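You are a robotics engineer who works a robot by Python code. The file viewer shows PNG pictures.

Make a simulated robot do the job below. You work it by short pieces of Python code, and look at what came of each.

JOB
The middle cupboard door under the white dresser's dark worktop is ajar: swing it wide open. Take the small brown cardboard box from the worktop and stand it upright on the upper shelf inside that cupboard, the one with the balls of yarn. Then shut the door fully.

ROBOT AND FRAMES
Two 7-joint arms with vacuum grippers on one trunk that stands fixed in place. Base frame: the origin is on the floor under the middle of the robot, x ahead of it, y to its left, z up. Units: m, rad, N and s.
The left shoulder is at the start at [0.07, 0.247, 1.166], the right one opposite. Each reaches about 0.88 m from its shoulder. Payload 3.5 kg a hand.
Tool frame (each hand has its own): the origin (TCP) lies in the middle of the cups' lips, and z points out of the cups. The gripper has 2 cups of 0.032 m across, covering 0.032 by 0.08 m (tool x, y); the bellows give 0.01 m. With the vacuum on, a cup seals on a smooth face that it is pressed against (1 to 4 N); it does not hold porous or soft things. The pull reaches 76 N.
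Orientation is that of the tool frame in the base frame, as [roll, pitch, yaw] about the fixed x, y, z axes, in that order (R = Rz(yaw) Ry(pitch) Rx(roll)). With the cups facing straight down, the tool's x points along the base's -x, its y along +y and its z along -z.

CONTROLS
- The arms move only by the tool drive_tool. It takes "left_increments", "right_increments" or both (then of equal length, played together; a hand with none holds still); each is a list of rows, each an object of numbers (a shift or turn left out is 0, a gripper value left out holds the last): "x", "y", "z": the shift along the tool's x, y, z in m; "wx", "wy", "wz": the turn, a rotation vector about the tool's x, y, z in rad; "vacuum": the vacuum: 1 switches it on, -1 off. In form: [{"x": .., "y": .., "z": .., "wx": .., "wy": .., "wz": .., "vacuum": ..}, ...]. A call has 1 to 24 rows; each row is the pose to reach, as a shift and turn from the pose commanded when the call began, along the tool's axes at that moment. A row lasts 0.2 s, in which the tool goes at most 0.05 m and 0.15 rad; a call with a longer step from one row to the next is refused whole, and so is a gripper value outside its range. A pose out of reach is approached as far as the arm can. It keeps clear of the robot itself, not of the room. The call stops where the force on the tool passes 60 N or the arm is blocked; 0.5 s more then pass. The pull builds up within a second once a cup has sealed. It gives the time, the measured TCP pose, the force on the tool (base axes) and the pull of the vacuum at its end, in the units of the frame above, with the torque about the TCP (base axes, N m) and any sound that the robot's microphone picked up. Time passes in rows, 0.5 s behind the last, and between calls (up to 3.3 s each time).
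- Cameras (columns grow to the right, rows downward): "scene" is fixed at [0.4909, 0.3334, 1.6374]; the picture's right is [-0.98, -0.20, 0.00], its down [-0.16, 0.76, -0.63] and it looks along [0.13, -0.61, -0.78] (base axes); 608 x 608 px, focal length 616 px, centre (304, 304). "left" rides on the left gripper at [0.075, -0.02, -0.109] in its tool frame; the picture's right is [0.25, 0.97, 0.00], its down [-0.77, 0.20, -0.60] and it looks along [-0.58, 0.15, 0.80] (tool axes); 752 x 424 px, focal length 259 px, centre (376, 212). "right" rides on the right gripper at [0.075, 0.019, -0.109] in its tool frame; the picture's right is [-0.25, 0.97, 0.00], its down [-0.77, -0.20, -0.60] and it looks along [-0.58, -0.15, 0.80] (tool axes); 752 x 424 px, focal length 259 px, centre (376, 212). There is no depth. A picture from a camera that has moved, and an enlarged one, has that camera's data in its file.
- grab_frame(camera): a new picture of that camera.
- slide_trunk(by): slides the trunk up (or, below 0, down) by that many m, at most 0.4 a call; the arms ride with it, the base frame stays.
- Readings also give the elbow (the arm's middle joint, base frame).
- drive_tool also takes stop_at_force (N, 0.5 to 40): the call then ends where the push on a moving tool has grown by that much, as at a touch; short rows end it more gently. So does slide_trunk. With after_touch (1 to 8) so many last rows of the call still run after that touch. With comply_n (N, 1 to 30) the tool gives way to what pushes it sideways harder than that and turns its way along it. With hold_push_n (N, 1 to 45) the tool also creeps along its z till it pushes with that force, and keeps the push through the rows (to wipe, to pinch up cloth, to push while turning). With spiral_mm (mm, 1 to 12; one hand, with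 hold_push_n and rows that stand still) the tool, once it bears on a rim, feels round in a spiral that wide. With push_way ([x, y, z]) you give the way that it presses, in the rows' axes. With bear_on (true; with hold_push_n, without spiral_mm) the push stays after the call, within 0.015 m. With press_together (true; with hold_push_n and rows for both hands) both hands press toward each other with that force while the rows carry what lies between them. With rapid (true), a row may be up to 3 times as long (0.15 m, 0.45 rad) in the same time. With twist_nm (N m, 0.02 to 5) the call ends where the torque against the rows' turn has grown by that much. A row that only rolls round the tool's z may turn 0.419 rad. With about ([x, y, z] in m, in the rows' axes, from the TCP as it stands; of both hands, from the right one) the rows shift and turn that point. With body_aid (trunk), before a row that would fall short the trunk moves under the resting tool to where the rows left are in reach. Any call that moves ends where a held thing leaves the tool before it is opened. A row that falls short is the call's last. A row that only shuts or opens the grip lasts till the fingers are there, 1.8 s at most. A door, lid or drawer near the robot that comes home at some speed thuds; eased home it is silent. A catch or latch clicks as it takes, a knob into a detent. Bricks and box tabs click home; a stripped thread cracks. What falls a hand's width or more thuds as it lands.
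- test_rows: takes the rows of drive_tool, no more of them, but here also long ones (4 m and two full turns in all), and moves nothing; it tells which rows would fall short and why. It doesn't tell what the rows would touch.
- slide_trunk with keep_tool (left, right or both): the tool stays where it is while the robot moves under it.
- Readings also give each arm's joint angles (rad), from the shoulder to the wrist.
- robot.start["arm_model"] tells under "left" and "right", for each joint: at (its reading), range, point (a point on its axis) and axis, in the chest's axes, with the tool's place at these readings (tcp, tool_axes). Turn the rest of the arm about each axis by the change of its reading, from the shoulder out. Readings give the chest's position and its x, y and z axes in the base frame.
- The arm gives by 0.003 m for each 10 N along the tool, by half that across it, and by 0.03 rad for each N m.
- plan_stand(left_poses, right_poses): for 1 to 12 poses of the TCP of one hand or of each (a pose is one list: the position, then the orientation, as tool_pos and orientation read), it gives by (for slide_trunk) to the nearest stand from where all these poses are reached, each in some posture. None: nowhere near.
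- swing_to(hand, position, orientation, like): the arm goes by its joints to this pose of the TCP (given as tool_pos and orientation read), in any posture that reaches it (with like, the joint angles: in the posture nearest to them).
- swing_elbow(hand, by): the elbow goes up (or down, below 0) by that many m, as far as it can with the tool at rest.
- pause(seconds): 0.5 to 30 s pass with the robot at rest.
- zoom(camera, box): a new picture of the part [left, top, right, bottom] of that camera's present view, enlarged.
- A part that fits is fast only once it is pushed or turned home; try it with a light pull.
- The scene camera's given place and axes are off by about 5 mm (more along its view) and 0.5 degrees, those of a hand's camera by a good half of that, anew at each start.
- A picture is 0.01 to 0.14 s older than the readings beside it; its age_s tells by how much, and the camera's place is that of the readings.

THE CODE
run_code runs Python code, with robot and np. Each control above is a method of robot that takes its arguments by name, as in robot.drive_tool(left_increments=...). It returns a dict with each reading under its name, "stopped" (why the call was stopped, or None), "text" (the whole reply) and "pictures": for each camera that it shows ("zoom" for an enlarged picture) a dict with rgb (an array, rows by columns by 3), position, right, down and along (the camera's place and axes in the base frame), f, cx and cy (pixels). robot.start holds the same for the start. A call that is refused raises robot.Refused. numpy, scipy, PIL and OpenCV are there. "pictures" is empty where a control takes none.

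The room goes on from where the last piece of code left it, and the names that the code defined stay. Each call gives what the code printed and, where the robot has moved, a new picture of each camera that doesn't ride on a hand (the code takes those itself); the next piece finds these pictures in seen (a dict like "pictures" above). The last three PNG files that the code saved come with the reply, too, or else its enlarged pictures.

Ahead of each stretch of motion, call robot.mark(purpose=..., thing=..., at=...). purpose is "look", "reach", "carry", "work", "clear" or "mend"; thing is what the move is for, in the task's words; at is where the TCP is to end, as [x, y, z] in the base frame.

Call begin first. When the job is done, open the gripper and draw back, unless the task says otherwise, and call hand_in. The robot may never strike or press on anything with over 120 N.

Request:
begin()

```text
The code runs in /workdir/runs/start0.
time: 0.0
left_tool_pos: [0.5184, 0.0659, 1.1348]
left_orientation: [3.141, 0.002, 3.141]
left_ft_force: [-0.7, -0.3, -0.3]
left_torque: [-0.05, 0.0, -0.01]
left_pull: 0.1
left_joint angles: [2.587, 0.023, 0.71, 1.637, 0.682, -0.965, 0.035]
left_elbow: [0.2773, 0.2363, 1.4578]
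right_tool_pos: [0.5002, -0.3912, 1.0707]
right_orientation: [-3.14, 0.0, 3.14]
right_ft_force: [0.1, 0.2, -0.4]
right_torque: [-0.04, -0.01, -0.02]
right_pull: 0.0
right_joint angles: [2.71, 0.264, -0.141, 1.854, 0.253, -0.801, -0.426]
right_elbow: [0.2421, -0.3455, 1.4636]
trunk travel left (down, up): [-0.662, 0.178]
chest position: [0.0014, 0.0008, 1.1661]
chest axes: [[1.0, 0.0004, -0.0002], [-0.0004, 1.0, 0.0001], [0.0002, -0.0001, 1.0]]
at 0 s; pictures: scene
```

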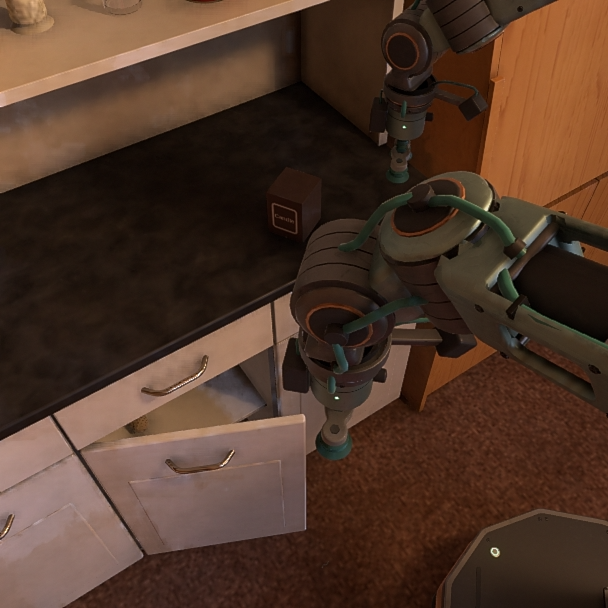

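```python
from PIL import Image
import json
print({k:(v if k not in('pictures','text') else None) for k,v in robot.start.items()})
P={}
for c in ['scene','left','right']:
    r=robot.grab_frame(camera=c)
    p=r['pictures'][c]; P[c]=p
    print(c,{k:v for k,v in p.items() if k!='rgb'})
    im=Image.fromarray(p['rgb']); im=im.resize((im.width*2,im.height*2),Image.LANCZOS); im.save(f'{c}0.png')
```

```text
{'stopped': None, 'text': None, 'time': 0.0, 'left_tool_pos': [0.5184, 0.0659, 1.1348], 'left_orientation': [3.141, 0.002, 3.141], 'left_ft_force': [-0.7, -0.3, -0.3], 'left_torque': [-0.05, 0.0, -0.01], 'left_pull': 0.1, 'left_joint angles': [2.587, 0.023, 0.71, 1.637, 0.682, -0.965, 0.035], 'left_elbow': [0.2773, 0.2363, 1.4578], 'right_tool_pos': [0.5002, -0.3912, 1.0707], 'right_orientation': [-3.14, 0.0, 3.14], 'right_ft_force': [0.1, 0.2, -0.4], 'right_torque': [-0.04, -0.01, -0.02], 'right_pull': 0.0, 'right_joint angles': [2.71, 0.264, -0.141, 1.854, 0.253, -0.801, -0.426], 'right_elbow': [0.2421, -0.3455, 1.4636], 'trunk travel left (down, up)': [-0.662, 0.178], 'chest position': [0.0014, 0.0008, 1.1661], 'chest axes': [[1.0, 0.0004, -0.0002], [-0.0004, 1.0, 0.0001], [0.0002, -0.0001, 1.0]], 'pictures': None, 'arm_model': {'left': {'at': [2.58605, 0.02304, 0.71035, 1.6366, 0.68173, -0.96499, 0.03526], 'range': [[-1.15192, 2.96706], [-0.40143, 2.56563], [-2.56563, 2.56563], [0.03491, 2.51327], [-1.46608, 1.46608], [-2.00713, 2.00713], [-3.00197, 3.00197]], 'point': [[0.0698, 0.1743, 0.0001], [0.0698, 0.2468, 0.0001], [0.1263, 0.2493, 0.0911], [0.2784, 0.2348, 0.2915], [0.4538, 0.0673, 0.2039], [0.5177, 0.065, 0.1597], [0.5177, 0.065, 0.1047]], 'axis': [[0.0, -1.0, 0.0001], [-0.8497, 0.0001, 0.5273], [-0.5271, -0.0231, -0.8495], [0.5449, 0.7579, -0.3588], [0.5688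, -0.0197, 0.8222], [-0.0348, -0.9994, 0.0001], [-0.0002, 0.0001, 1.0]], 'slides': [False, False, False, False, False, False, False], 'tcp': [0.5177, 0.065, -0.0303], 'tool_axes': [[-1.0, -0.0004, -0.0002], [-0.0004, 1.0, -0.0001], [0.0002, -0.0001, -1.0]]}, 'right': {'at': [2.71067, 0.26302, -0.14155, 1.85371, 0.25395, -0.80058, -0.42638], 'range': [[-1.15192, 2.96706], [-0.40143, 2.56563], [-2.56563, 2.56563], [0.03491, 2.51327], [-1.46608, 1.46608], [-2.00713, 2.00713], [-3.00197, 3.00197]], 'point': [[0.0698, -0.1741, 0.0001], [0.0698, -0.2466, 0.0001], [0.113, -0.2744, 0.0941], [0.2413, -0.3437, 0.2997], [0.4496, -0.3675, 0.1495], [0.5004, -0.3906, 0.0954], [0.5004, -0.3906, 0.0404]], 'axis': [[0.0, -1.0, 0.0001], [0.9087, 0.0, -0.4175], [0.4032, -0.2599, 0.8774], [0.2356, 0.956, 0.1749], [-0.634, 0.2876, -0.7179], [-0.4131, -0.9107, 0.0], [0.0002, -0.0001, -1.0]], 'slides': [False, False, False, False, False, False, False], 'tcp': [0.5005, -0.3906, -0.0946], 'tool_axes': [[-1.0, -0.0004, -0.0002], [-0.0004, 1.0, -0.0001], [0.0002, -0.0001, -1.0]]}}}
scene {'position': array([0.4909, 0.3334, 1.6374]), 'right': array([-0.9796, -0.2009,  0.    ]), 'down': array([-0.1568,  0.7642, -0.6257]), 'along': array([ 0.1257, -0.6129, -0.7801]), 'f': 616.5, 'cx': 304.0, 'cy': 304.0, 'age_s': 0.088}
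left {'position': array([0.4445, 0.0457, 1.2443]), 'right': array([-2.529e-01,  9.675e-01,  3.000e-04]), 'down': array([0.7707, 0.2013, 0.6046]), 'along': array([ 0.5848,  0.1532, -0.7965]), 'f': 259.1, 'cx': 376.0, 'cy': 212.0, 'age_s': 0.014}
right {'position': array([ 0.4252, -0.3723,  1.1809]), 'right': array([2.525e-01, 9.676e-01, 8.000e-04]), 'down': array([ 0.7713, -0.2017,  0.6036]), 'along': array([ 0.5842, -0.1517, -0.7973]), 'f': 259.1, 'cx': 376.0, 'cy': 212.0, 'age_s': 0.018}
at 0 s; pictures: scene0.png, left0.png, right0.png
```

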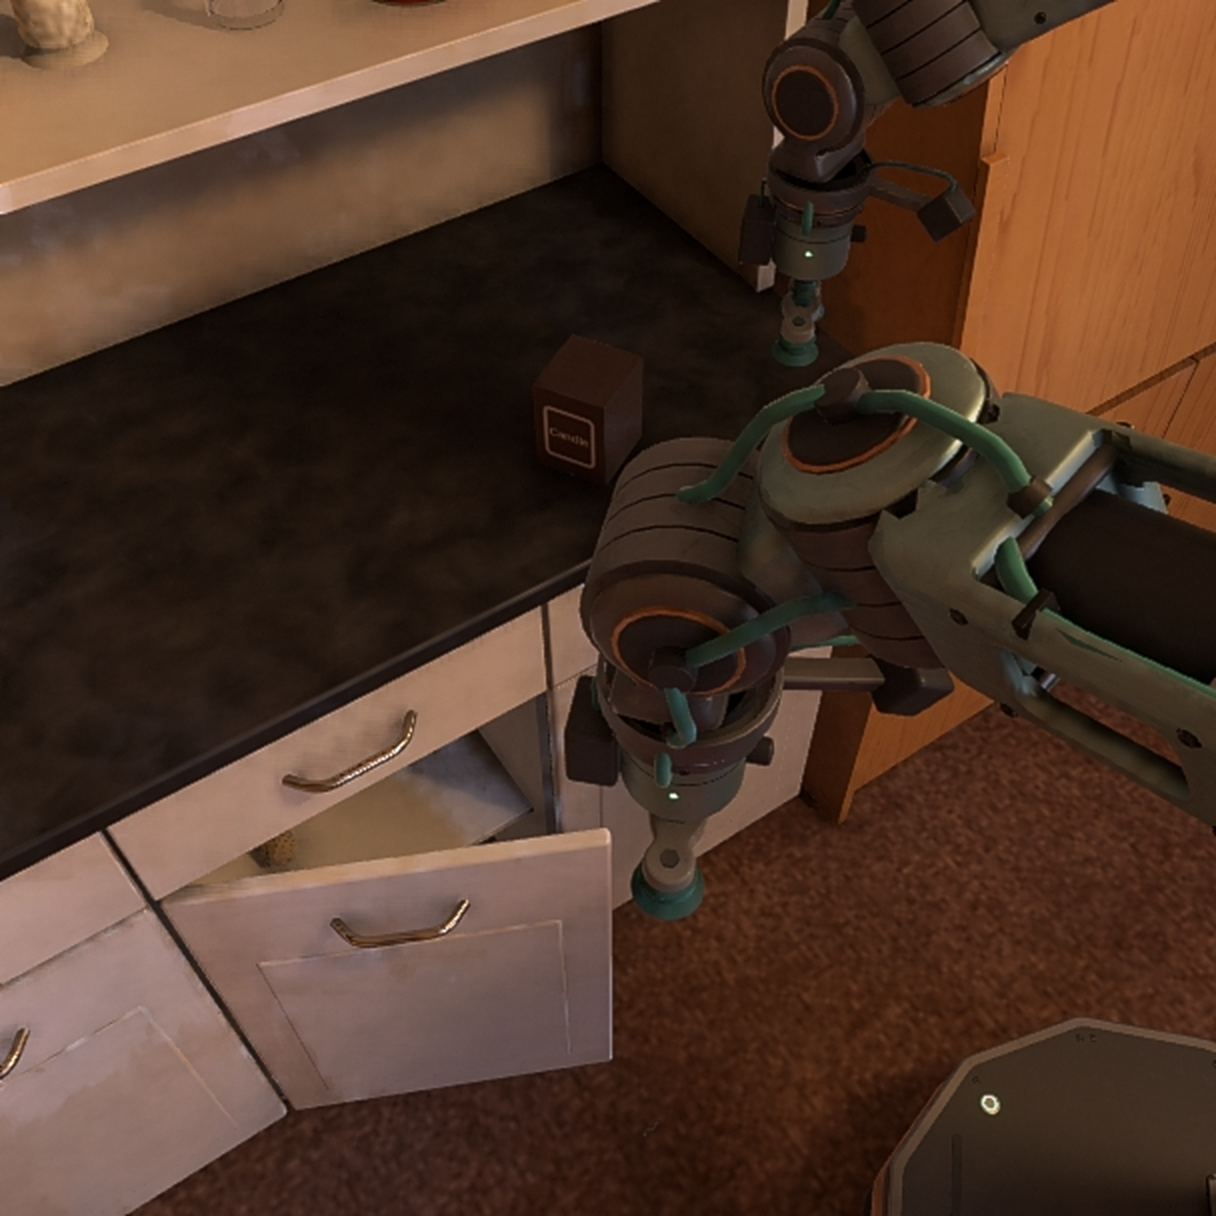

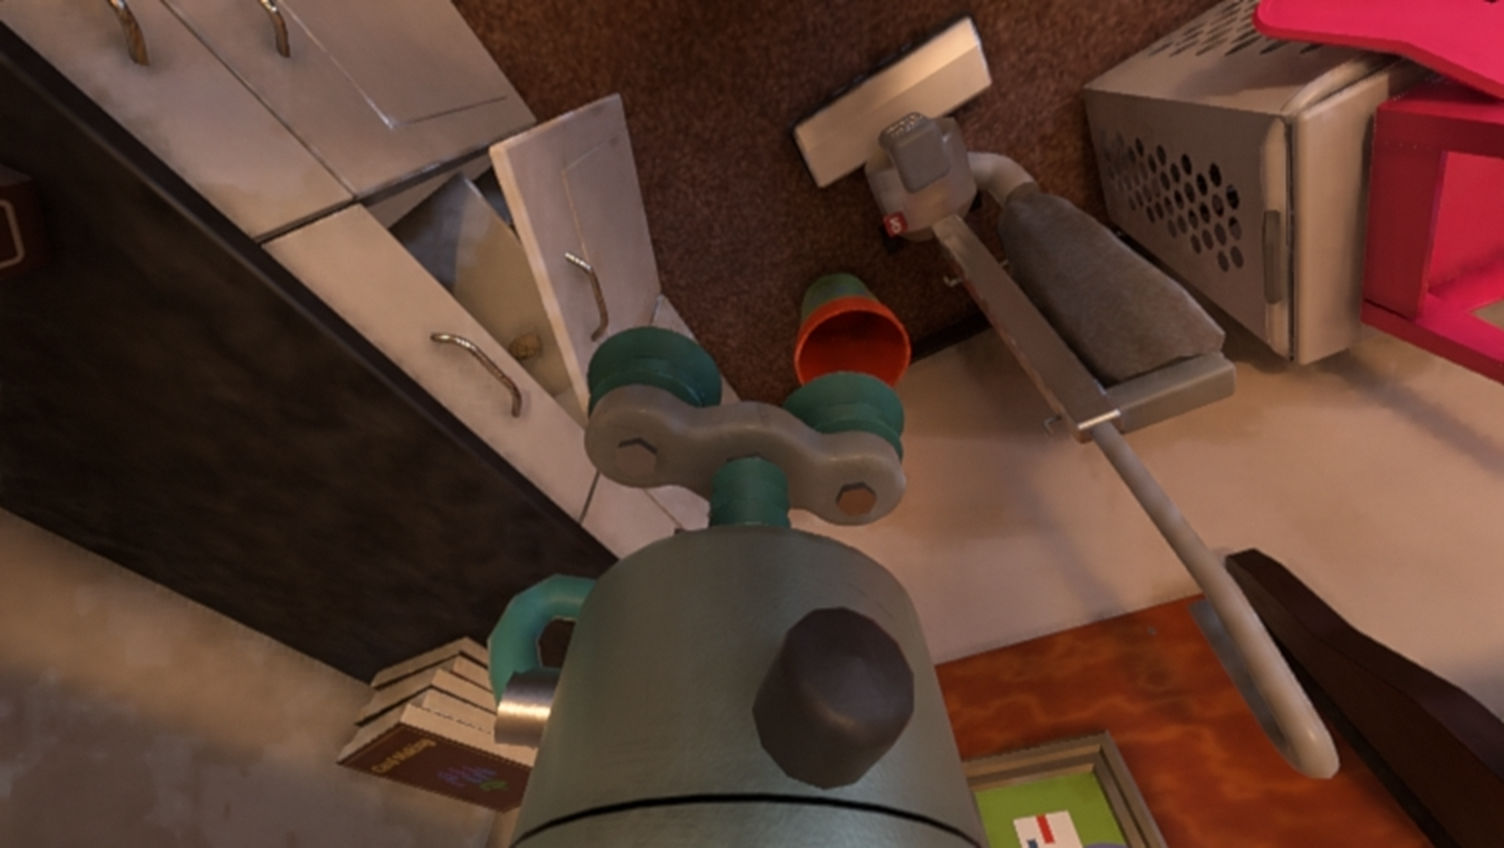

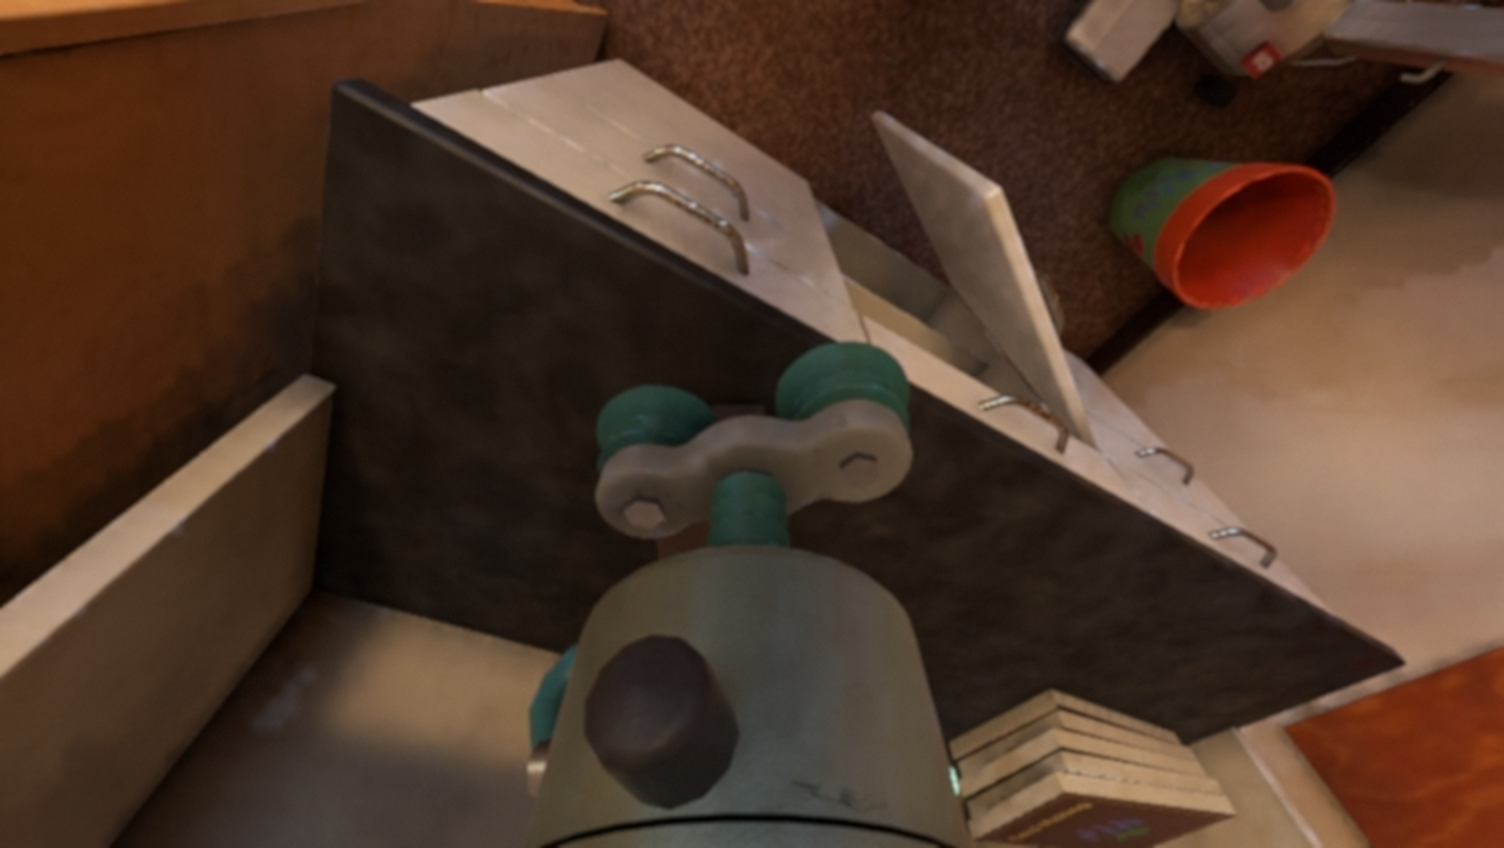

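```python
import cv2
from scipy.spatial.transform import Rotation as Rot
np.set_printoptions(precision=4,suppress=True)
def ray(p,u,v):
    d=p['along']+p['right']*(u-p['cx'])/p['f']+p['down']*(v-p['cy'])/p['f']
    return np.array(p['position']),d/np.linalg.norm(d)
def tri(obs):
    A=np.zeros((3,3));b=np.zeros(3)
    for p,u,v in obs:
        o,d=ray(p,u,v);M=np.eye(3)-np.outer(d,d);A+=M;b+=M@o
    X=np.linalg.solve(A,b)
    return X,[np.round(np.array(proj(p,X))-(u,v),1).tolist() for p,u,v in obs]
def proj(p,X):
    q=np.array(X)-p['position'];z=q@p['along']
    return (p['cx']+p['f']*(q@p['right'])/z,p['cy']+p['f']*(q@p['down'])/z)
def onz(p,u,v,z):
    o,d=ray(p,u,v);return o+d*(z-o[2])/d[2]
def onplane(p,u,v,p0,n):
    o,d=ray(p,u,v);return o+d*((np.array(p0)-o)@n)/(d@n)
def gam(rgb,g=0.6): return (255*(rgb/255.)**g).astype(np.uint8)
Z={}
def zm(cam,box,name,g=0.7):
    r=robot.zoom(camera=cam,box=box);p=r['pictures']['zoom'];Z[name]=p
    Image.fromarray(gam(p['rgb'],g)).save(name+'.png');print(name,p['rgb'].shape,p['f'],p['cx'],p['cy']);return p
zm('scene',[240,150,350,260],'sbox',0.5)
zm('scene',[60,280,340,560],'sdoor')
zm('left',[110,20,350,260],'ldoor')
```

```text
sbox (608, 608, 3) 3407.7 353.7 851.2
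sdoor (608, 608, 3) 1338.7 529.8 52.1
ldoor (424, 752, 3) 457.8 633.9 339.2
at 0 s; pictures: sbox.png, sdoor.png, ldoor.png
```

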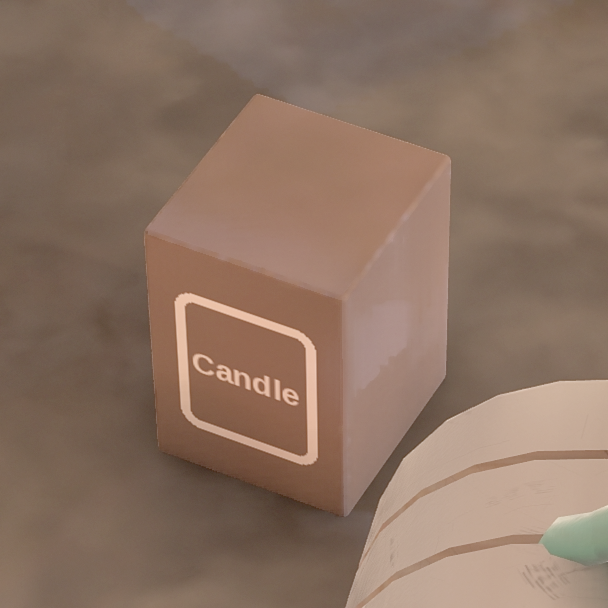

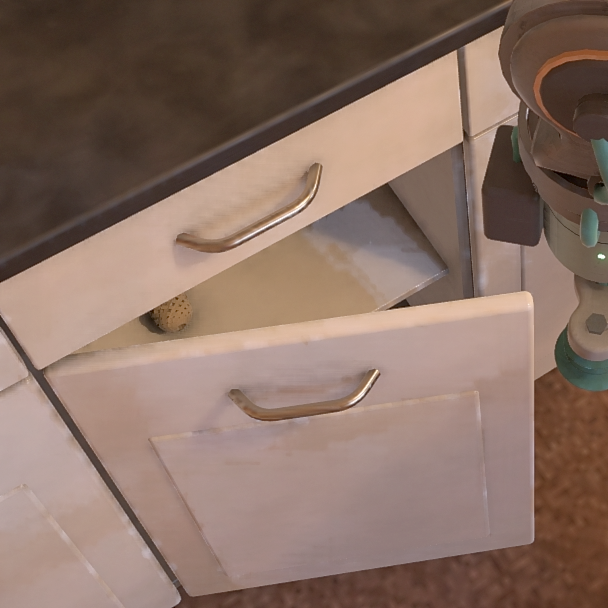

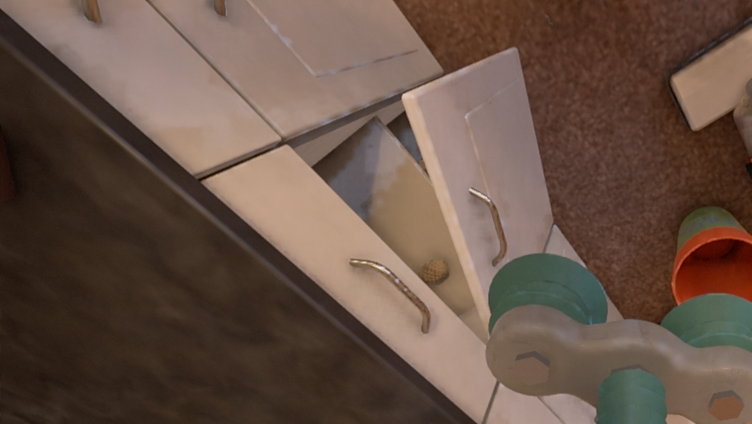

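```python
zm('right',[380,30,640,290],'rdoor')
zm('left',[0,60,120,160],'lbox',0.5)
zm('right',[140,10,450,200],'rtop')
S,L,Rr=P['scene'],P['left'],P['right']
sd,ld=Z['sdoor'],Z['ldoor']
print('door top free outer',tri([(sd,532,300),(ld,411,96),(Rr,1002/2,188/2)]))
print('door bot free outer',tri([(sd,534,542),(ld,517,47),(Rr,880/2,111/2)]))
print('drawer2 bottom right corner',tri([(sd,463,141),(ld,288,145)]))
print('shelf front right',tri([(sd,447,270),(ld,377,117)]))
print('yarn',tri([(sd,171,314),(ld,435,271)]))
print('drawer handle R',tri([(sd,317,166),(ld,352,262),(Rr,982/2,405/2)]))
print('drawer handle L',tri([(sd,180,239),(ld,425,331),(Rr,1061/2,449/2)]))
print('door handle R',tri([(sd,376,372),(ld,471,190)]))
print('door handle L',tri([(sd,233,393),(ld,495,263)]))
print('door bottom hinge',tri([(sd,190,595),(ld,553,224)]))
```

```text
rdoor (424, 752, 3) 422.6 157.5 296.8
lbox (424, 752, 3) 1098.8 1594.2 644.5
rtop (424, 752, 3) 578.3 556.8 450.8
door top free outer (array([ 0.5961, -0.1761,  0.6664]), [[-3.1, 1.4], [-2.1, -3.2], [0.5, 0.2]])
door bot free outer (array([ 0.5943, -0.1748,  0.0934]), [[-3.5, 1.7], [-1.8, -2.5], [0.5, -0.1]])
drawer2 bottom right corner (array([ 0.6798, -0.3018,  0.6923]), [[0.0, -0.1], [0.1, -0.1]])
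shelf front right (array([ 0.7134, -0.326 ,  0.4145]), [[0.2, 0.7], [-0.4, 0.1]])
yarn (array([ 0.9732, -0.2214,  0.4291]), [[-1.0, -6.3], [3.1, -1.2]])
drawer handle R (array([ 0.7806, -0.2195,  0.7451]), [[-3.1, -1.0], [-0.7, -2.3], [0.6, -0.1]])
drawer handle L (array([ 0.8644, -0.1347,  0.7449]), [[-3.5, -2.2], [0.0, -2.7], [0.8, 0.1]])
door handle R (array([ 0.7131, -0.1167,  0.6122]), [[-0.6, -1.2], [0.7, -0.5]])
door handle L (array([ 0.8242, -0.0779,  0.6048]), [[-0.2, -0.5], [0.3, -0.2]])
door bottom hinge (array([ 0.9381, -0.0296,  0.1611]), [[-2.0, -3.6], [1.4, -1.1]])
at 0 s; pictures: rdoor.png, lbox.png, rtop.png
```

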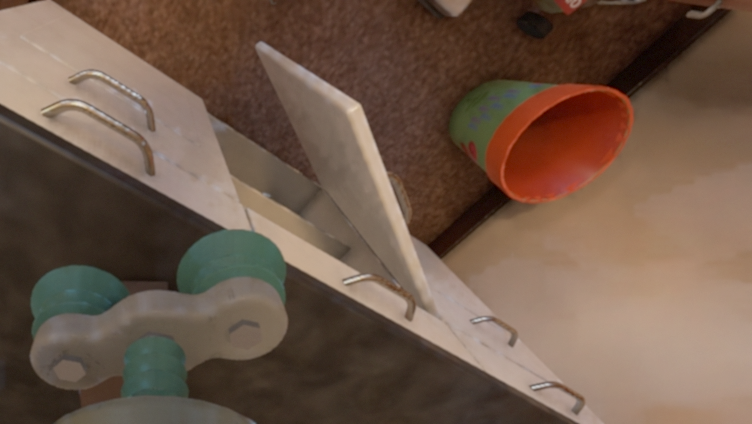

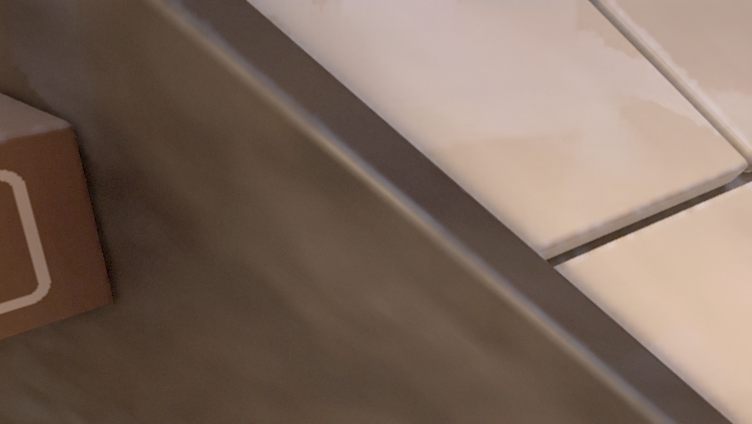

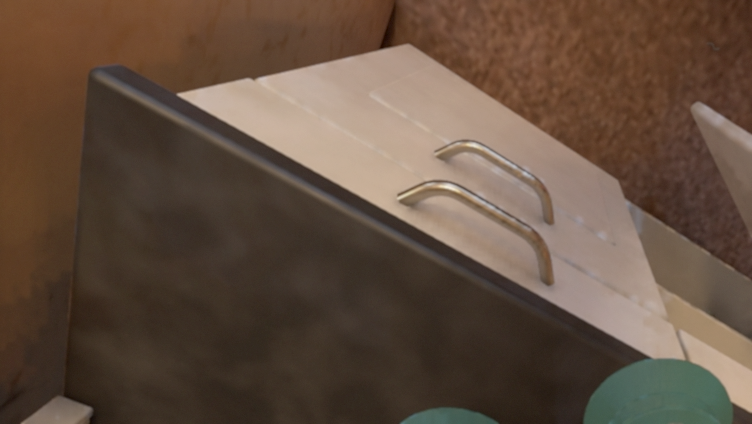

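```python
sb,lb=Z['sbox'],Z['lbox']
print(tri([(sb,345,516),(lb,75,127)]))
print(tri([(sb,159,450),(lb,113,302)]))
zm('scene',[290,380,390,480],'slcup',0.6)
zm('scene',[350,110,450,210],'srcup',0.6)
zm('scene',[40,400,200,560],'shinge',0.7)
for nm,pos in (('slcup',[0.5184,0.0659,1.1348]),('srcup',[0.5002,-0.3912,1.0707])):
    for dy in(-.024,0,.024): print(nm,dy,proj(Z[nm],np.array(pos)+[0,dy,0]))
```

```text
(array([ 0.6461, -0.4071,  0.8624]), [[-1.7, 2.2], [-4.8, -1.7]])
(array([ 0.7107, -0.4257,  0.8617]), [[-0.2, 0.2], [-0.6, -0.2]])
slcup (608, 608, 3) 3748.4 85.1 -462.1
srcup (608, 608, 3) 3748.4 -279.7 1179.5
shinge (608, 608, 3) 2342.8 1003.2 -364.8
slcup -0.024 (np.float64(291.5401306551835), np.float64(108.45861469866293))
slcup 0 (np.float64(264.66431938500114), np.float64(246.33762652332757))
slcup 0.024 (np.float64(236.33715079602618), np.float64(391.66243080827917))
srcup -0.024 (np.float64(307.38052771417773), np.float64(269.6714208526623))
srcup 0 (np.float64(296.7449613911628), np.float64(332.0649267553515))
srcup 0.024 (np.float64(285.7508434601379), np.float64(396.56187418539764))
at 0 s; pictures: slcup.png, srcup.png, shinge.png
```

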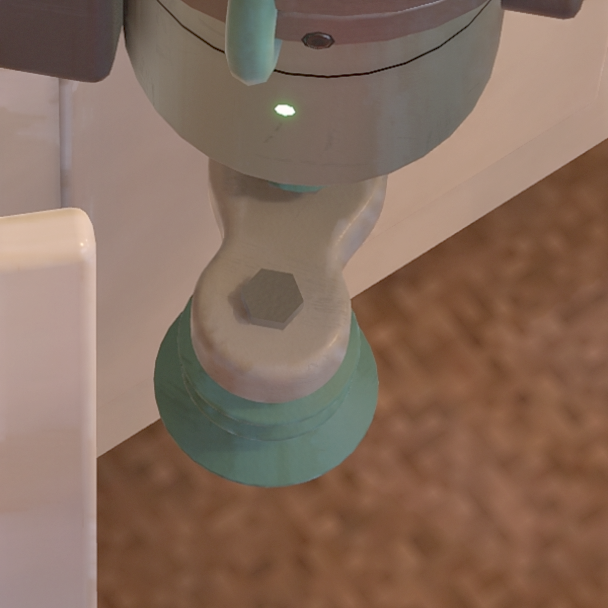

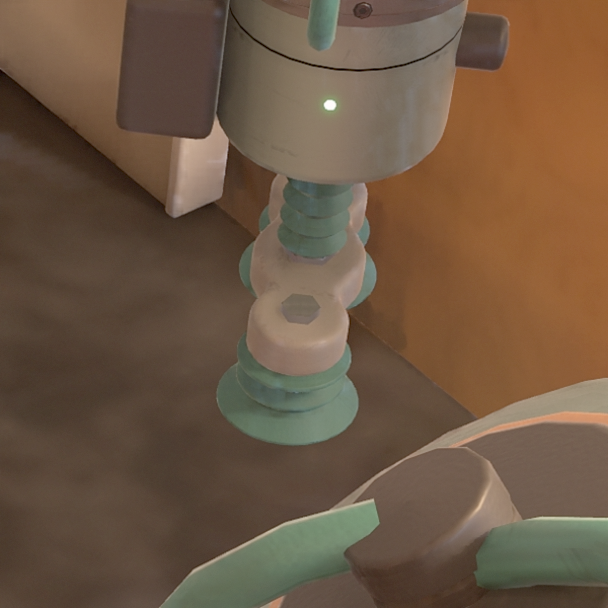

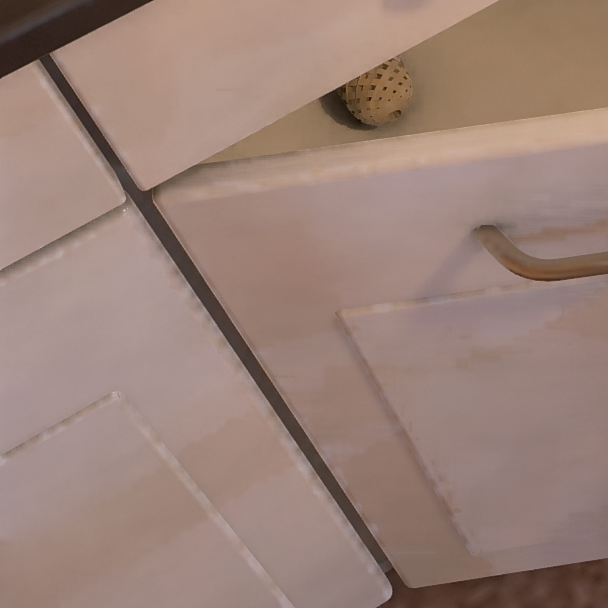

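```python
from scipy.optimize import least_squares
rd,rt,sh=Z['rdoor'],Z['rtop'],Z['shinge']
for k,p in list(Z.items()): p['cam']={'s':'scene','l':'left','r':'right'}[k[0]]
for k,p in P.items(): p['cam']=k
def corr(p,c):
    # c: 3 shifts + 3 rot in camera axes
    M=np.stack([p['right'],p['down'],p['along']],1)
    M2=M@Rot.from_rotvec(c[3:]).as_matrix()
    q=dict(p);q['position']=p['position']+M@c[:3];q['right'],q['down'],q['along']=M2.T;return q
init=dict(yaw=np.radians(45),ox=.68,oy=-.302,zd=.69,W=.40,zt=.86,ne=.02,zdt=.668,zdb=.095,hx=.96,hy=-.03,fx=.596,fy=-.176,st=0.01,sn=-.04,sz=.415,
 h1=.13,h2=.25,hz=.745,bx=.66,by=-.45,ba=-.3,bw=.068,bd=.08,bh=.11,nb=-.5,tr=-.42,ds1=.13,ds2=.25,dhz=.61)
keys=list(init)
def model(v):
    t=np.array([np.cos(v['yaw']),np.sin(v['yaw']),0]);n=np.array([-t[1],t[0],0]);z=np.array([0,0,1.]);o=np.array([v['ox'],v['oy'],0])
    D=lambda a,b,c:o+a*t+b*n+c*z
    F=np.array([v['fx'],v['fy'],0]);H=np.array([v['hx'],v['hy'],0]);e=(H-F)/np.linalg.norm(H-F)
    a=np.array([np.cos(v['ba']),np.sin(v['ba']),0]);b=np.array([-a[1],a[0],0])
    B=lambda i,j,k:np.array([v['bx'],v['by'],v['zt']])+i*a*v['bw']/2+j*b*v['bd']/2+k*z*v['bh']
    pts=[(Z['slcup'],266,381,np.array([0.5184,0.0899,1.1348]),6),(Z['srcup'],288,399,np.array([0.5002,-0.3672,1.0707]),4),
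     (sd,463,141,D(0,0,v['zd']),1),(ld,288,145,D(0,0,v['zd']),1),(sh,144,191,D(v['W'],0,v['zd']),2),
     (Z['slcup'],95,243,F+z*v['zdt'],5),(ld,412,96,F+z*v['zdt'],1.5),(rd,361,105,F+z*v['zdt'],1.5),
     (sd,534,543,F+z*v['zdb'],1),(ld,517,47,F+z*v['zdb'],1),(rd,263,41,F+z*v['zdb'],1.5),
     (sh,156,207,H+z*v['zdt'],3),(sh,408,588,H+z*v['zdb'],2),
     (sd,447,270,D(v['st'],v['sn'],v['sz']),1.5),(ld,377,117,D(v['st'],v['sn'],v['sz']),1.5),
     (sd,317,166,D(v['h1'],0,v['hz']),2),(ld,352,262,D(v['h1'],0,v['hz']),2),(rd,344,282,D(v['h1'],0,v['hz']),2),
     (sd,180,239,D(v['h2'],0,v['hz']),2),(ld,425,331,D(v['h2'],0,v['hz']),2),(rd,409,319,D(v['h2'],0,v['hz']),2),
     (sd,376,372,F+e*v['ds1']+z*v['dhz'],2),(ld,471,190,F+e*v['ds1']+z*v['dhz'],2),
     (sd,233,393,F+e*v['ds2']+z*v['dhz'],2),(ld,495,263,F+e*v['ds2']+z*v['dhz'],2),
     (sb,345,517,B(-1,1,0),2),(lb,75,127,B(-1,1,0),2),(sb,159,450,B(1,1,0),2),(lb,113,302,B(1,1,0),2),(sb,446,379,B(-1,-1,0),2),
     (sb,343,298,B(-1,1,1),2),(sb,145,232,B(1,1,1),2),(sb,257,93,B(1,-1,1),2),(sb,451,156,B(-1,-1,1),2),
     (S,602/2,163/2,D(v['tr'],v['nb'],v['zt']),1),(Rr,314/2,588/2,D(v['tr'],v['nb'],v['zt']),1)]
    lines=[(S,0,387/2,D(0,v['nb'],v['zt']),t,.7),(L,0,507/2,D(0,v['nb'],v['zt']),t,1),(L,370/2,683/2,D(0,v['nb'],v['zt']),t,1),(Rr,560/2,650/2,D(0,v['nb'],v['zt']),t,1),
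      (lb,160,0,D(0,v['ne'],v['zt']),t,4),(lb,662,420,D(0,v['ne'],v['zt']),t,4),(rt,105,78,D(0,v['ne'],v['zt']),t,3),(rt,300,178,D(0,v['ne'],v['zt']),t,3),
      (sh,497,0,D(0,0,v['zd']),t,2),(ld,485,343,D(0,0,v['zd']),t,1.5)]
    return pts,lines
def res(x):
    v=dict(zip(keys,x));C=dict(zip(['scene','left','right'],x[len(keys):].reshape(3,6)))
    pts,lines=model(v);r=[]
    for p,u,w,X,s in pts: r+=list((np.array(proj(corr(p,C[p['cam']]),X))-(u,w))/s)
    for p,u,w,X,d,s in lines:
        q=corr(p,C[p['cam']]);o,dd=ray(q,u,w);N=np.cross(X-o,d);N/=np.linalg.norm(N);r.append(N@dd*q['f']/s/(dd@q['along']))
    for k,sc in(('scene',1),('left',.6),('right',.6)): r+=list(C[k]/(sc*np.array([.004,.004,.007,.006,.006,.006])))
    return np.array(r)
sol=least_squares(res,np.r_[[init[k] for k in keys],np.zeros(18)])
sig=np.sqrt(np.diag(np.linalg.inv(sol.jac.T@sol.jac)))
V=dict(zip(keys,sol.x));CC=dict(zip(['scene','left','right'],sol.x[len(keys):].reshape(3,6)))
for k,s in zip(keys,sig): print(k,round(V[k],4),round(s,4))
print(CC);print(np.round(sol.fun,1))
```

```text
yaw 0.7882 0.0034
ox 0.6881 0.0017
oy -0.3158 0.0028
zd 0.6708 0.0047
W 0.3913 0.0025
zt 0.8492 0.0041
ne 0.0189 0.0027
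zdt 0.6623 0.0046
zdb 0.0956 0.0097
hx 0.9612 0.0035
hy -0.0376 0.0023
fx 0.5968 0.0017
fy -0.1734 0.0021
st 0.0058 0.0037
sn -0.0459 0.0091
sz 0.3787 0.0185
h1 0.1352 0.0017
h2 0.2555 0.0021
hz 0.7433 0.0042
bx 0.6743 0.0016
by -0.4656 0.0039
ba -0.2779 0.0056
bw 0.0688 0.0006
bd 0.0736 0.0008
bh 0.0943 0.0009
nb -0.4861 0.0052
tr -0.3892 0.0034
ds1 0.1356 0.0018
ds2 0.2557 0.0022
dhz 0.5843 0.0055
{'scene': array([-0.0033, -0.    , -0.0065,  0.0002,  0.    ,  0.0055]), 'left': array([ 0.0003, -0.0017,  0.0013,  0.0005, -0.0018, -0.0006]), 'right': array([ 0.001 , -0.0014, -0.0013, -0.0019,  0.0001,  0.0019])}
[-0.7  0.1  0.9  0.3  0.  -0.3 -0.2  0.4  0.2  0.3 -0.3  0.9  0.8 -0.8
  0.4 -0.5 -0.3 -0.9 -0.7 -0.1 -0.2  0.8 -0.3 -1.4  0.3  1.2  0.2  0.5
 -0.7  0.4  0.1  0.   0.1  0.1 -0.1  0.1 -0.1 -0.4  0.4  0.1 -0.2 -0.3
 -0.2  0.1 -0.2 -0.2  0.1  0.2 -0.3  0.3 -0.2  0.4 -0.3 -0.6  0.2 -0.2
  0.8 -0.  -0.3 -0.8 -0.1  0.3 -0.1 -1.1  0.5  0.2 -0.2  0.5  0.1 -0.2
  0.3 -0.7  0.3 -0.1 -0.4 -1.3 -0.4 -0.2  1.  -0.6  0.4 -0.4 -0.8 -0.
 -0.9  0.   0.   0.9  0.1 -0.7  0.3  0.1 -0.5 -0.2  0.4 -0.6 -0.3 -0.5
  0.   0.5]
at 0 s; pictures: none, as the robot has not moved
```

```python
tt=np.array([np.cos(V['yaw']),np.sin(V['yaw']),0]);nn=np.array([-tt[1],tt[0],0]);zz=np.array([0,0,1.]);O=np.array([V['ox'],V['oy'],0])
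D=lambda a,b,c:O+a*tt+b*nn+c*zz
toD=lambda X:np.array([(np.array(X)-O)@tt,(np.array(X)-O)@nn,X[2]])
cS,cL,cR=[corr(P[k],CC[k]) for k in('scene','left','right')]
def show(n,X): print(n,np.round(X,3),'D',np.round(toD(X),3))
show('wardrobe foot',onz(cS,842/2,822/2,0));show('wardrobe foot R',onz(cR,607/2,12/2,0));show('wardrobe foot2',onz(cS,990/2,708/2,0))
show('worktop corner',onz(cR,335/2,88/2,.85))
show('hutch side front',onz(cS,758/2,290/2,.85))
for u,v in((795,130),(822,186),(970,15),(990,85)): show('vac head',onz(cL,u/2,v/2,0.04))
print(tri([(cL,895/2,223/2),(cR,1262/2,60/2)]))
print('hook',tri([(cL,950/2,282/2),(cR,1410/2,78/2)]))
print('bucket',tri([(cL,853/2,352/2),(cR,1252/2,238/2)]))
for z in(.9,1.,1.1): show('vac handle top',onz(cL,1320/2,765/2,z))
show('basket',onz(cL,1085/2,88/2,0));show('basket',onz(cL,1108/2,220/2,0))
show('wall',onz(cL,950/2,325/2,0))
for z in(.2,.3): show('base',onz(cS,875/2,1190/2,z));show('base',onz(cS,965/2,1058/2,z));show('base',onz(cS,1080/2,1018/2,z))
def Rtool(head,pitch,roll=0):
    # heading, pitch down (deg); roll 0: tool y up, camera on the left
    h,p=np.radians([head,pitch]);z=np.array([np.cos(h)*np.cos(p),np.sin(h)*np.cos(p),-np.sin(p)]);x=np.array([-np.sin(h),np.cos(h),0]);y=np.cross(z,x)
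    return np.stack([x,y,z],1)@Rot.from_euler('z',roll,degrees=True).as_matrix()
def pose(p,R): return list(map(float,p))+list(map(float,Rot.from_matrix(R).as_euler('xyz')))
def row(p0,R0,p,R,**k):
    d=R0.T@(np.array(p)-p0);w=Rot.from_matrix(R0.T@R).as_rotvec()
    return dict(zip(['x','y','z','wx','wy','wz'],map(float,np.r_[d,w])),**k)
st=robot.start
p0=np.array(st['right_tool_pos']);R0=Rot.from_euler('xyz',st['right_orientation']).as_matrix()
print(robot.test_rows(right_increments=[row(p0,R0,[.58,-.24,1.02],Rtool(35,35))]))
print(robot.plan_stand(right_poses=[pose([.641,-.456,.897],Rtool(-16,0)),pose([.86,-.29,.427],Rtool(-25,0)),pose([.63,-.2,.62],Rtool(35,30)),pose([.7,.2,.62],Rtool(45,20))]))
```

```text
wardrobe foot [ 0.333 -0.618  0.   ] D [-0.464  0.038  0.   ]
wardrobe foot R [ 0.334 -0.612  0.   ] D [-0.46   0.042  0.   ]
wardrobe foot2 [ 0.118 -0.87   0.   ] D [-0.796  0.014  0.   ]
worktop corner [ 0.391 -0.593  0.85 ] D [-0.406  0.015  0.85 ]
hutch side front [ 0.552 -0.73   0.85 ] D [-0.39  -0.195  0.85 ]
vac head [0.577 0.169 0.04 ] D [0.266 0.421 0.04 ]
vac head [0.664 0.258 0.04 ] D [0.39  0.421 0.04 ]
vac head [0.322 0.422 0.04 ] D [0.265 0.78  0.04 ]
vac head [0.408 0.513 0.04 ] D [0.391 0.783 0.04 ]
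(array([0.6625, 0.3907, 0.1962]), [[0.1, -0.2], [-0.1, 0.3]])
hook (array([0.703 , 0.4838, 0.3368]), [[0.2, -0.4], [-0.2, 0.7]])
bucket (array([0.9114, 0.3844, 0.2863]), [[-0.2, 0.5], [0.1, -0.7]])
vac handle top [1.14  1.194 0.9  ] D [1.389 0.744 0.9  ]
vac handle top [0.937 0.859 1.   ] D [1.008 0.652 1.   ]
vac handle top [0.733 0.523 1.1  ] D [0.627 0.559 1.1  ]
basket [0.363 0.717 0.   ] D [0.503 0.958 0.   ]
basket [ 0.573  0.929 -0.   ] D [ 0.802  0.959 -0.   ]
wall [0.908 0.703 0.   ] D [0.877 0.562 0.   ]
base [ 0.281 -0.057  0.2  ] D [-0.103  0.471  0.2  ]
base [ 0.188 -0.22   0.2  ] D [-0.285  0.422  0.2  ]
base [ 0.056 -0.295  0.2  ] D [-0.431  0.463  0.2  ]
base [ 0.296 -0.029  0.3  ] D [-0.073  0.48   0.3  ]
base [ 0.21  -0.182  0.3  ] D [-0.242  0.434  0.3  ]
base [ 0.086 -0.251  0.3  ] D [-0.378  0.473  0.3  ]
{'stopped': None, 'text': 'every row is in reach', 'every row is in reach': '', 'pictures': {}}
{'stopped': None, 'text': 'by: None', 'by': None, 'pictures': {}}
at 0 s; pictures: scene
```

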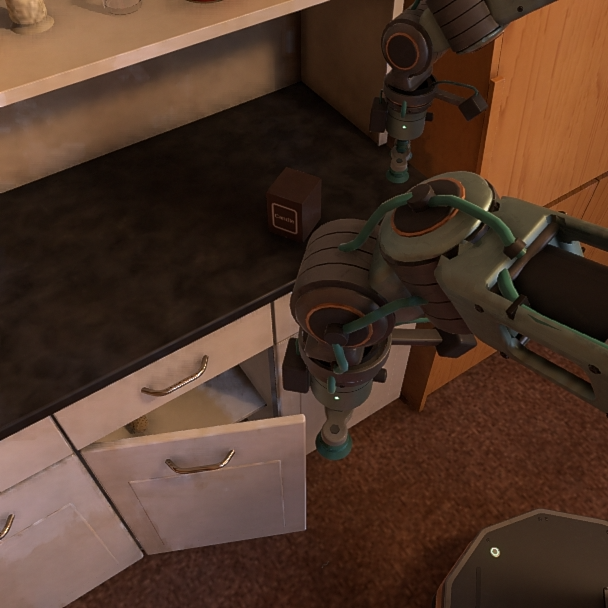

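```python
AM=robot.start['arm_model']
def fk(h,q,cz):
    m=AM[h];R=np.eye(3);t=np.zeros(3);pts=[];axs=[]
    for i in range(7):
        p=np.array(m['point'][i]);a=np.array(m['axis'][i]);a/=np.linalg.norm(a)
        pts.append(R@p+t);axs.append(R@a)
        Ri=Rot.from_rotvec(a*(q[i]-m['at'][i])).as_matrix()
        t=R@(p-Ri@p)+t;R=R@Ri
    c=np.array([0.0,0.0,cz])
    return R@np.array(m['tcp'])+t+c,R@np.array(m['tool_axes']).T,np.array(pts)+c,np.array(axs)
def ik(h,q,cz,p,R,it=40):
    q=np.array(q,float);lim=np.array(AM[h]['range'])
    for _ in range(it):
        P_,R_,pts,axs=fk(h,q,cz);e=np.r_[p-P_,Rot.from_matrix(R@R_.T).as_rotvec()*.3]
        if np.linalg.norm(e)<1e-4:break
        J=np.r_[np.cross(axs,P_-pts).T,axs.T*.3]
        dq=J.T@np.linalg.solve(J@J.T+1e-4*np.eye(6),e)
        bad=((q+dq)<lim[:,0]+.03)|((q+dq)>lim[:,1]-.03)
        if bad.any():
            J[:,bad]=0;dq=J.T@np.linalg.solve(J@J.T+1e-4*np.eye(6),e)
        q=np.clip(q+np.clip(dq,-.1,.1),lim[:,0]+.02,lim[:,1]-.02)
    return q,np.linalg.norm(e)
from scipy.spatial.transform import Slerp
def sim(h,q,way,n=12):
    # way: list of (name,p,R,cz), first is start
    for a,b in zip(way[:-1],way[1:]):
        sl=Slerp([0,1],Rot.from_matrix([a[2],b[2]]));em=0
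        for s in np.linspace(0,1,n+1)[1:]:
            q,e=ik(h,q,a[3]+(b[3]-a[3])*s,np.array(a[1])*(1-s)+np.array(b[1])*s,sl(s).as_matrix());em=max(em,e)
        _,_,pts,_=fk(h,q,b[3])
        print(b[0],'q',np.round(q,2),'err',round(em,3),'elb',np.round(pts[3],2),'D',np.round(toD(pts[3]),2),'j5D',np.round(toD(pts[4]),2),'j6D',np.round(toD(pts[5]),2))
    return q
qr=np.array(st['right_joint angles']);ql=np.array(st['left_joint angles'])
print(fk('right',qr,1.166)[0])
c0=1.166;c1=.80;c2=.56
way=[('s',p0,R0,c0),('pre',[.58,-.235,.62+c0-c1],Rtool(35,30),c0),('low',[.58,-.235,.62],Rtool(35,30),c1),('in',[.635,-.2,.62],Rtool(35,30),c1),
('mid',[.605,0.0,.62],Rtool(38,25),c1),('open',[.70,.2,.62],Rtool(42,15),c1),('back',[.56,-.2,.85],Rtool(15,5),c1),('prebox',[.58,-.44,.897],Rtool(-16,0),c1),('box',[.641,-.456,.897],Rtool(-16,0),c1),
('out',[.65,-.16,.93],Rtool(-25,0),c1),('down',[.65,-.16,.69],Rtool(-25,0),c2),('down2',[.70,-.19,.45],Rtool(-28,0),c2),('place',[.86,-.28,.43],Rtool(-28,0),c2)]
sim('right',qr,way)
for w in way[2:]:
    print(w[0],robot.plan_stand(right_poses=[pose(w[1],w[2])])['by'])
```

```text
[ 0.5004 -0.3902  1.0709]
pre q [ 2.29  0.84  0.29  2.11 -0.23  0.29  0.27] err 0.0 elb [ 0.27 -0.51  1.31] D [-0.43  0.16  1.31] j5D [-0.25  0.15  1.12] j6D [-0.18  0.16  1.08]
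low q [ 2.29  0.84  0.29  2.11 -0.23  0.29  0.27] err 0.0 elb [ 0.27 -0.51  0.94] D [-0.43  0.16  0.94] j5D [-0.25  0.15  0.76] j6D [-0.18  0.16  0.72]
in q [ 2.18  0.68  0.41  1.94 -0.21  0.28  0.41] err 0.0 elb [ 0.32 -0.46  0.94] D [-0.36  0.16  0.94] j5D [-0.18  0.14  0.76] j6D [-0.12  0.15  0.71]
mid q [ 2.04  0.29  0.67  1.97 -0.11  0.66  0.63] err 0.0 elb [ 0.39 -0.33  0.94] D [-0.22  0.2   0.94] j5D [-0.05  0.27  0.75] j6D [-0.01  0.3   0.7 ]
open q [ 1.76 -0.16  0.81  1.2  -0.09  0.48  0.69] err 0.0 elb [ 0.42 -0.17  0.85] D [-0.09  0.3   0.85] j5D [0.13 0.34 0.71] j6D [0.19 0.37 0.67]
back q [2.62 0.86 0.66 2.38 0.26 0.86 0.81] err 0.0 elb [ 0.21 -0.5   1.  ] D [-0.47  0.2   1.  ] j5D [-0.23  0.26  0.91] j6D [-0.17  0.27  0.87]
prebox q [2.92 1.17 0.45 2.19 0.57 0.91 0.76] err 0.0 elb [ 0.13 -0.57  0.94] D [-0.57  0.22  0.94] j5D [-0.32  0.18  0.94] j6D [-0.26  0.16  0.9 ]
box q [2.74 1.06 0.47 1.98 0.35 0.83 0.67] err 0.0 elb [ 0.17 -0.55  0.96] D [-0.53  0.2   0.96] j5D [-0.29  0.13  0.93] j6D [-0.22  0.1   0.9 ]
out q [ 2.56 -0.03  0.77  1.75  1.4   0.55  2.08] err 0.0 elb [ 0.28 -0.21  1.09] D [-0.21  0.36  1.09] j5D [0.02 0.38 0.97] j6D [0.02 0.32 0.93]
down q [ 2.56 -0.03  0.77  1.75  1.4   0.55  2.08] err 0.0 elb [ 0.28 -0.21  0.85] D [-0.21  0.36  0.85] j5D [0.02 0.38 0.73] j6D [0.02 0.32 0.69]
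down2 q [ 2.03 -0.26  0.41  1.56  1.43  0.7   2.53] err 0.0 elb [ 0.39 -0.14  0.69] D [-0.09  0.33  0.69] j5D [0.06 0.33 0.48] j6D [0.04 0.26 0.45]
place q [ 1.76 -0.13  0.15  0.84  0.78  0.57  1.92] err 0.0 elb [ 0.42 -0.2   0.6 ] D [-0.1   0.27  0.6 ] j5D [0.09 0.15 0.47] j6D [0.09 0.09 0.43]
low -0.1
in -0.1
mid -0.1
open -0.4
back 0.0
prebox 0.0
box 0.0
out 0.0
down -0.2
down2 -0.5
place -0.6
at 0 s; pictures: scene
```

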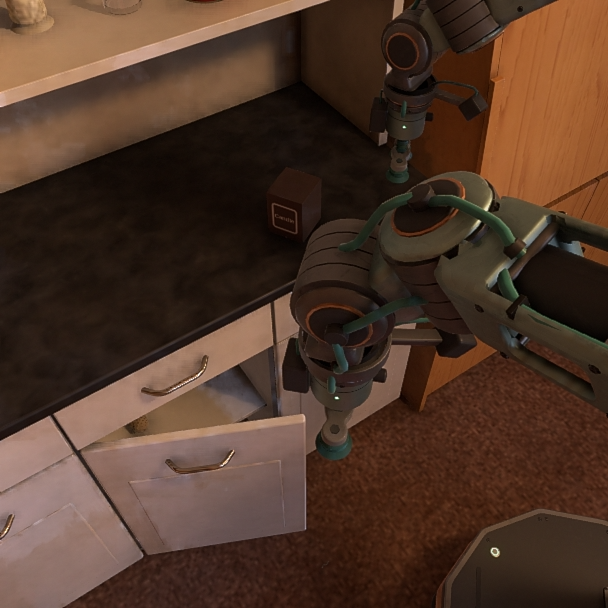

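```python
for u,v in((950,230),(1095,420),(1210,570),(1320,765),(1230,375)): show('stick',onplane(cL,u/2,v/2,D(0,.6,0),nn))
pl0=np.array(st['left_tool_pos']);Rl0=Rot.from_euler('xyz',st['left_orientation']).as_matrix()
print(Rtool(0,90,-90).round(2))
Rls=Rtool(-40,40,-90)
way=[('s',pl0,Rl0,c0),('wait',D(.44,.45,c0+.06),Rls,c0),('low',D(.44,.45,.62),Rls,c2),('in',D(.46,.35,.62),Rtool(-45,35,-90),c2),('mid',D(.16,.26,.62),Rtool(-45,15,-90),c2),('shut',D(.075,0,.62),Rtool(-45,0,-90),c2)]
sim('left',ql,way)
CMD={'left':(pl0.copy(),Rl0.copy()),'right':(p0.copy(),R0.copy())}
from scipy.interpolate import CubicSpline
from scipy.spatial.transform import RotationSpline
def ease(n,a=.25,b=.25):
    u=(np.arange(n)+.5)/n;v=np.minimum(1,np.minimum(u/a,(1-u)/b));s=np.cumsum(v);return s/s[-1]
def path(h,wps,n,a=.25,b=.25):
    W=[CMD[h]]+[(np.array(p,float),R) for p,R in wps]
    d=[max(np.linalg.norm(y[0]-x[0])/.05,Rot.from_matrix(x[1].T@y[1]).magnitude()/.15,1e-6) for x,y in zip(W[:-1],W[1:])]
    k=np.r_[0,np.cumsum(d)];k/=k[-1];s=ease(n,a,b)
    ps=CubicSpline(k,[w[0] for w in W],bc_type='natural')(s);Rs=Slerp(k,Rot.from_matrix([w[1] for w in W]))(np.clip(s,0,1)).as_matrix()
    return list(zip(ps,Rs))
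def rows(h,pp): return [row(*CMD[h],p,R) for p,R in pp]
def steps(h,pp):
    W=[CMD[h]]+pp
    return max(np.linalg.norm(y[0]-x[0]) for x,y in zip(W[:-1],W[1:])),max(Rot.from_matrix(x[1].T@y[1]).magnitude() for x,y in zip(W[:-1],W[1:]))
def meas(r,h): return np.array(r[h+'_tool_pos']),Rot.from_euler('xyz',r[h+'_orientation']).as_matrix()
LAST={}
def go(vac=None,**kw):
    pp={h:kw.pop(h) for h in('left','right') if h in kw};args={h+'_increments':rows(h,v) for h,v in pp.items()}
    if vac: args[vac[0]+'_increments'][vac[1]]['vacuum']=vac[2]
    r=robot.drive_tool(**args,**kw);LAST.update(r)
    for h,v in pp.items(): CMD[h]=meas(r,h) if r['stopped'] else v[-1]
    print(r['text']);return r
def trunk(by,**kw):
    r=robot.slide_trunk(by=by,**kw);LAST.update(r)
    for h in CMD:
        if r['stopped']: CMD[h]=meas(r,h)
        elif kw.get('keep_tool') not in(h,'both'): CMD[h]=(CMD[h][0]+zz*by,CMD[h][1])
    print(r['text']);return r
def pic(cam,name,g=.7,s=2):
    p=robot.grab_frame(camera=cam)['pictures'][cam];p['cam']=cam;Z[name]=p
    im=Image.fromarray(gam(p['rgb'],g));im.resize((im.width*s,im.height*s),Image.LANCZOS).save(name+'.png');return corr(p,CC[cam])
pgap=np.array([.648,-.214,.625]);Rgap=Rtool(28,25)
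pr=path('right',[(pgap+zz*(c0-c1),Rgap)],16);pl=path('left',[(D(.43,.45,c0+.06),Rls)],16)
print(steps('right',pr),steps('left',pl));print(robot.test_rows(right_increments=rows('right',pr),left_increments=rows('left',pl))['text'])
sim('right',qr,[('s',p0,R0,c0),('pre',*pr[-1],c0)])
```

```text
stick [0.643 0.49  0.222] D [0.54  0.6   0.222]
stick [0.711 0.558 0.722] D [0.635 0.6   0.722]
stick [0.737 0.584 0.924] D [0.673 0.6   0.924]
stick [0.822 0.67  1.056] D [0.794 0.6   1.056]
stick [0.535 0.381 0.962] D [0.387 0.6   0.962]
[[-1.  0.  0.]
 [ 0.  1.  0.]
 [-0.  0. -1.]]
wait q [ 2.61  0.66  0.38  1.47  0.11 -0.63 -1.02] err 0.0 elb [0.24 0.46 1.4 ] D [0.23 0.86 1.4 ] j5D [0.38 0.66 1.37] j6D [0.43 0.6  1.35]
low q [ 2.61  0.66  0.38  1.47  0.11 -0.63 -1.02] err 0.0 elb [0.24 0.46 0.79] D [0.23 0.86 0.79] j5D [0.38 0.66 0.76] j6D [0.43 0.6  0.74]
in q [ 2.31  0.52  0.55  1.11 -0.02 -0.71 -0.97] err 0.0 elb [0.32 0.41 0.75] D [0.26 0.77 0.75] j5D [0.42 0.57 0.74] j6D [0.46 0.51 0.73]
mid q [ 2.44  0.37  0.79  1.9  -0.02  0.31 -0.76] err 0.0 elb [0.31 0.36 0.81] D [0.21 0.75 0.81] j5D [0.18 0.51 0.7 ] j6D [0.16 0.44 0.67]
shut q [ 1.97 -0.3   0.9   0.83 -0.09  0.24 -0.73] err 0.0 elb [0.38 0.12 0.67] D [0.09 0.52 0.67] j5D [0.09 0.27 0.63] j6D [0.08 0.19 0.62]
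(np.float64(0.020343708077273835), 0.1271328755397539) (np.float64(0.024974403859893954), 0.09180309579896759)
every row is in reach
pre q [ 2.14  0.71  0.43  1.95 -0.25  0.43  0.41] err 0.0 elb [ 0.32 -0.47  1.29] D [-0.37  0.15  1.29] j5D [-0.19  0.14  1.11] j6D [-0.12  0.15  1.07]
at 0 s; pictures: scene
```

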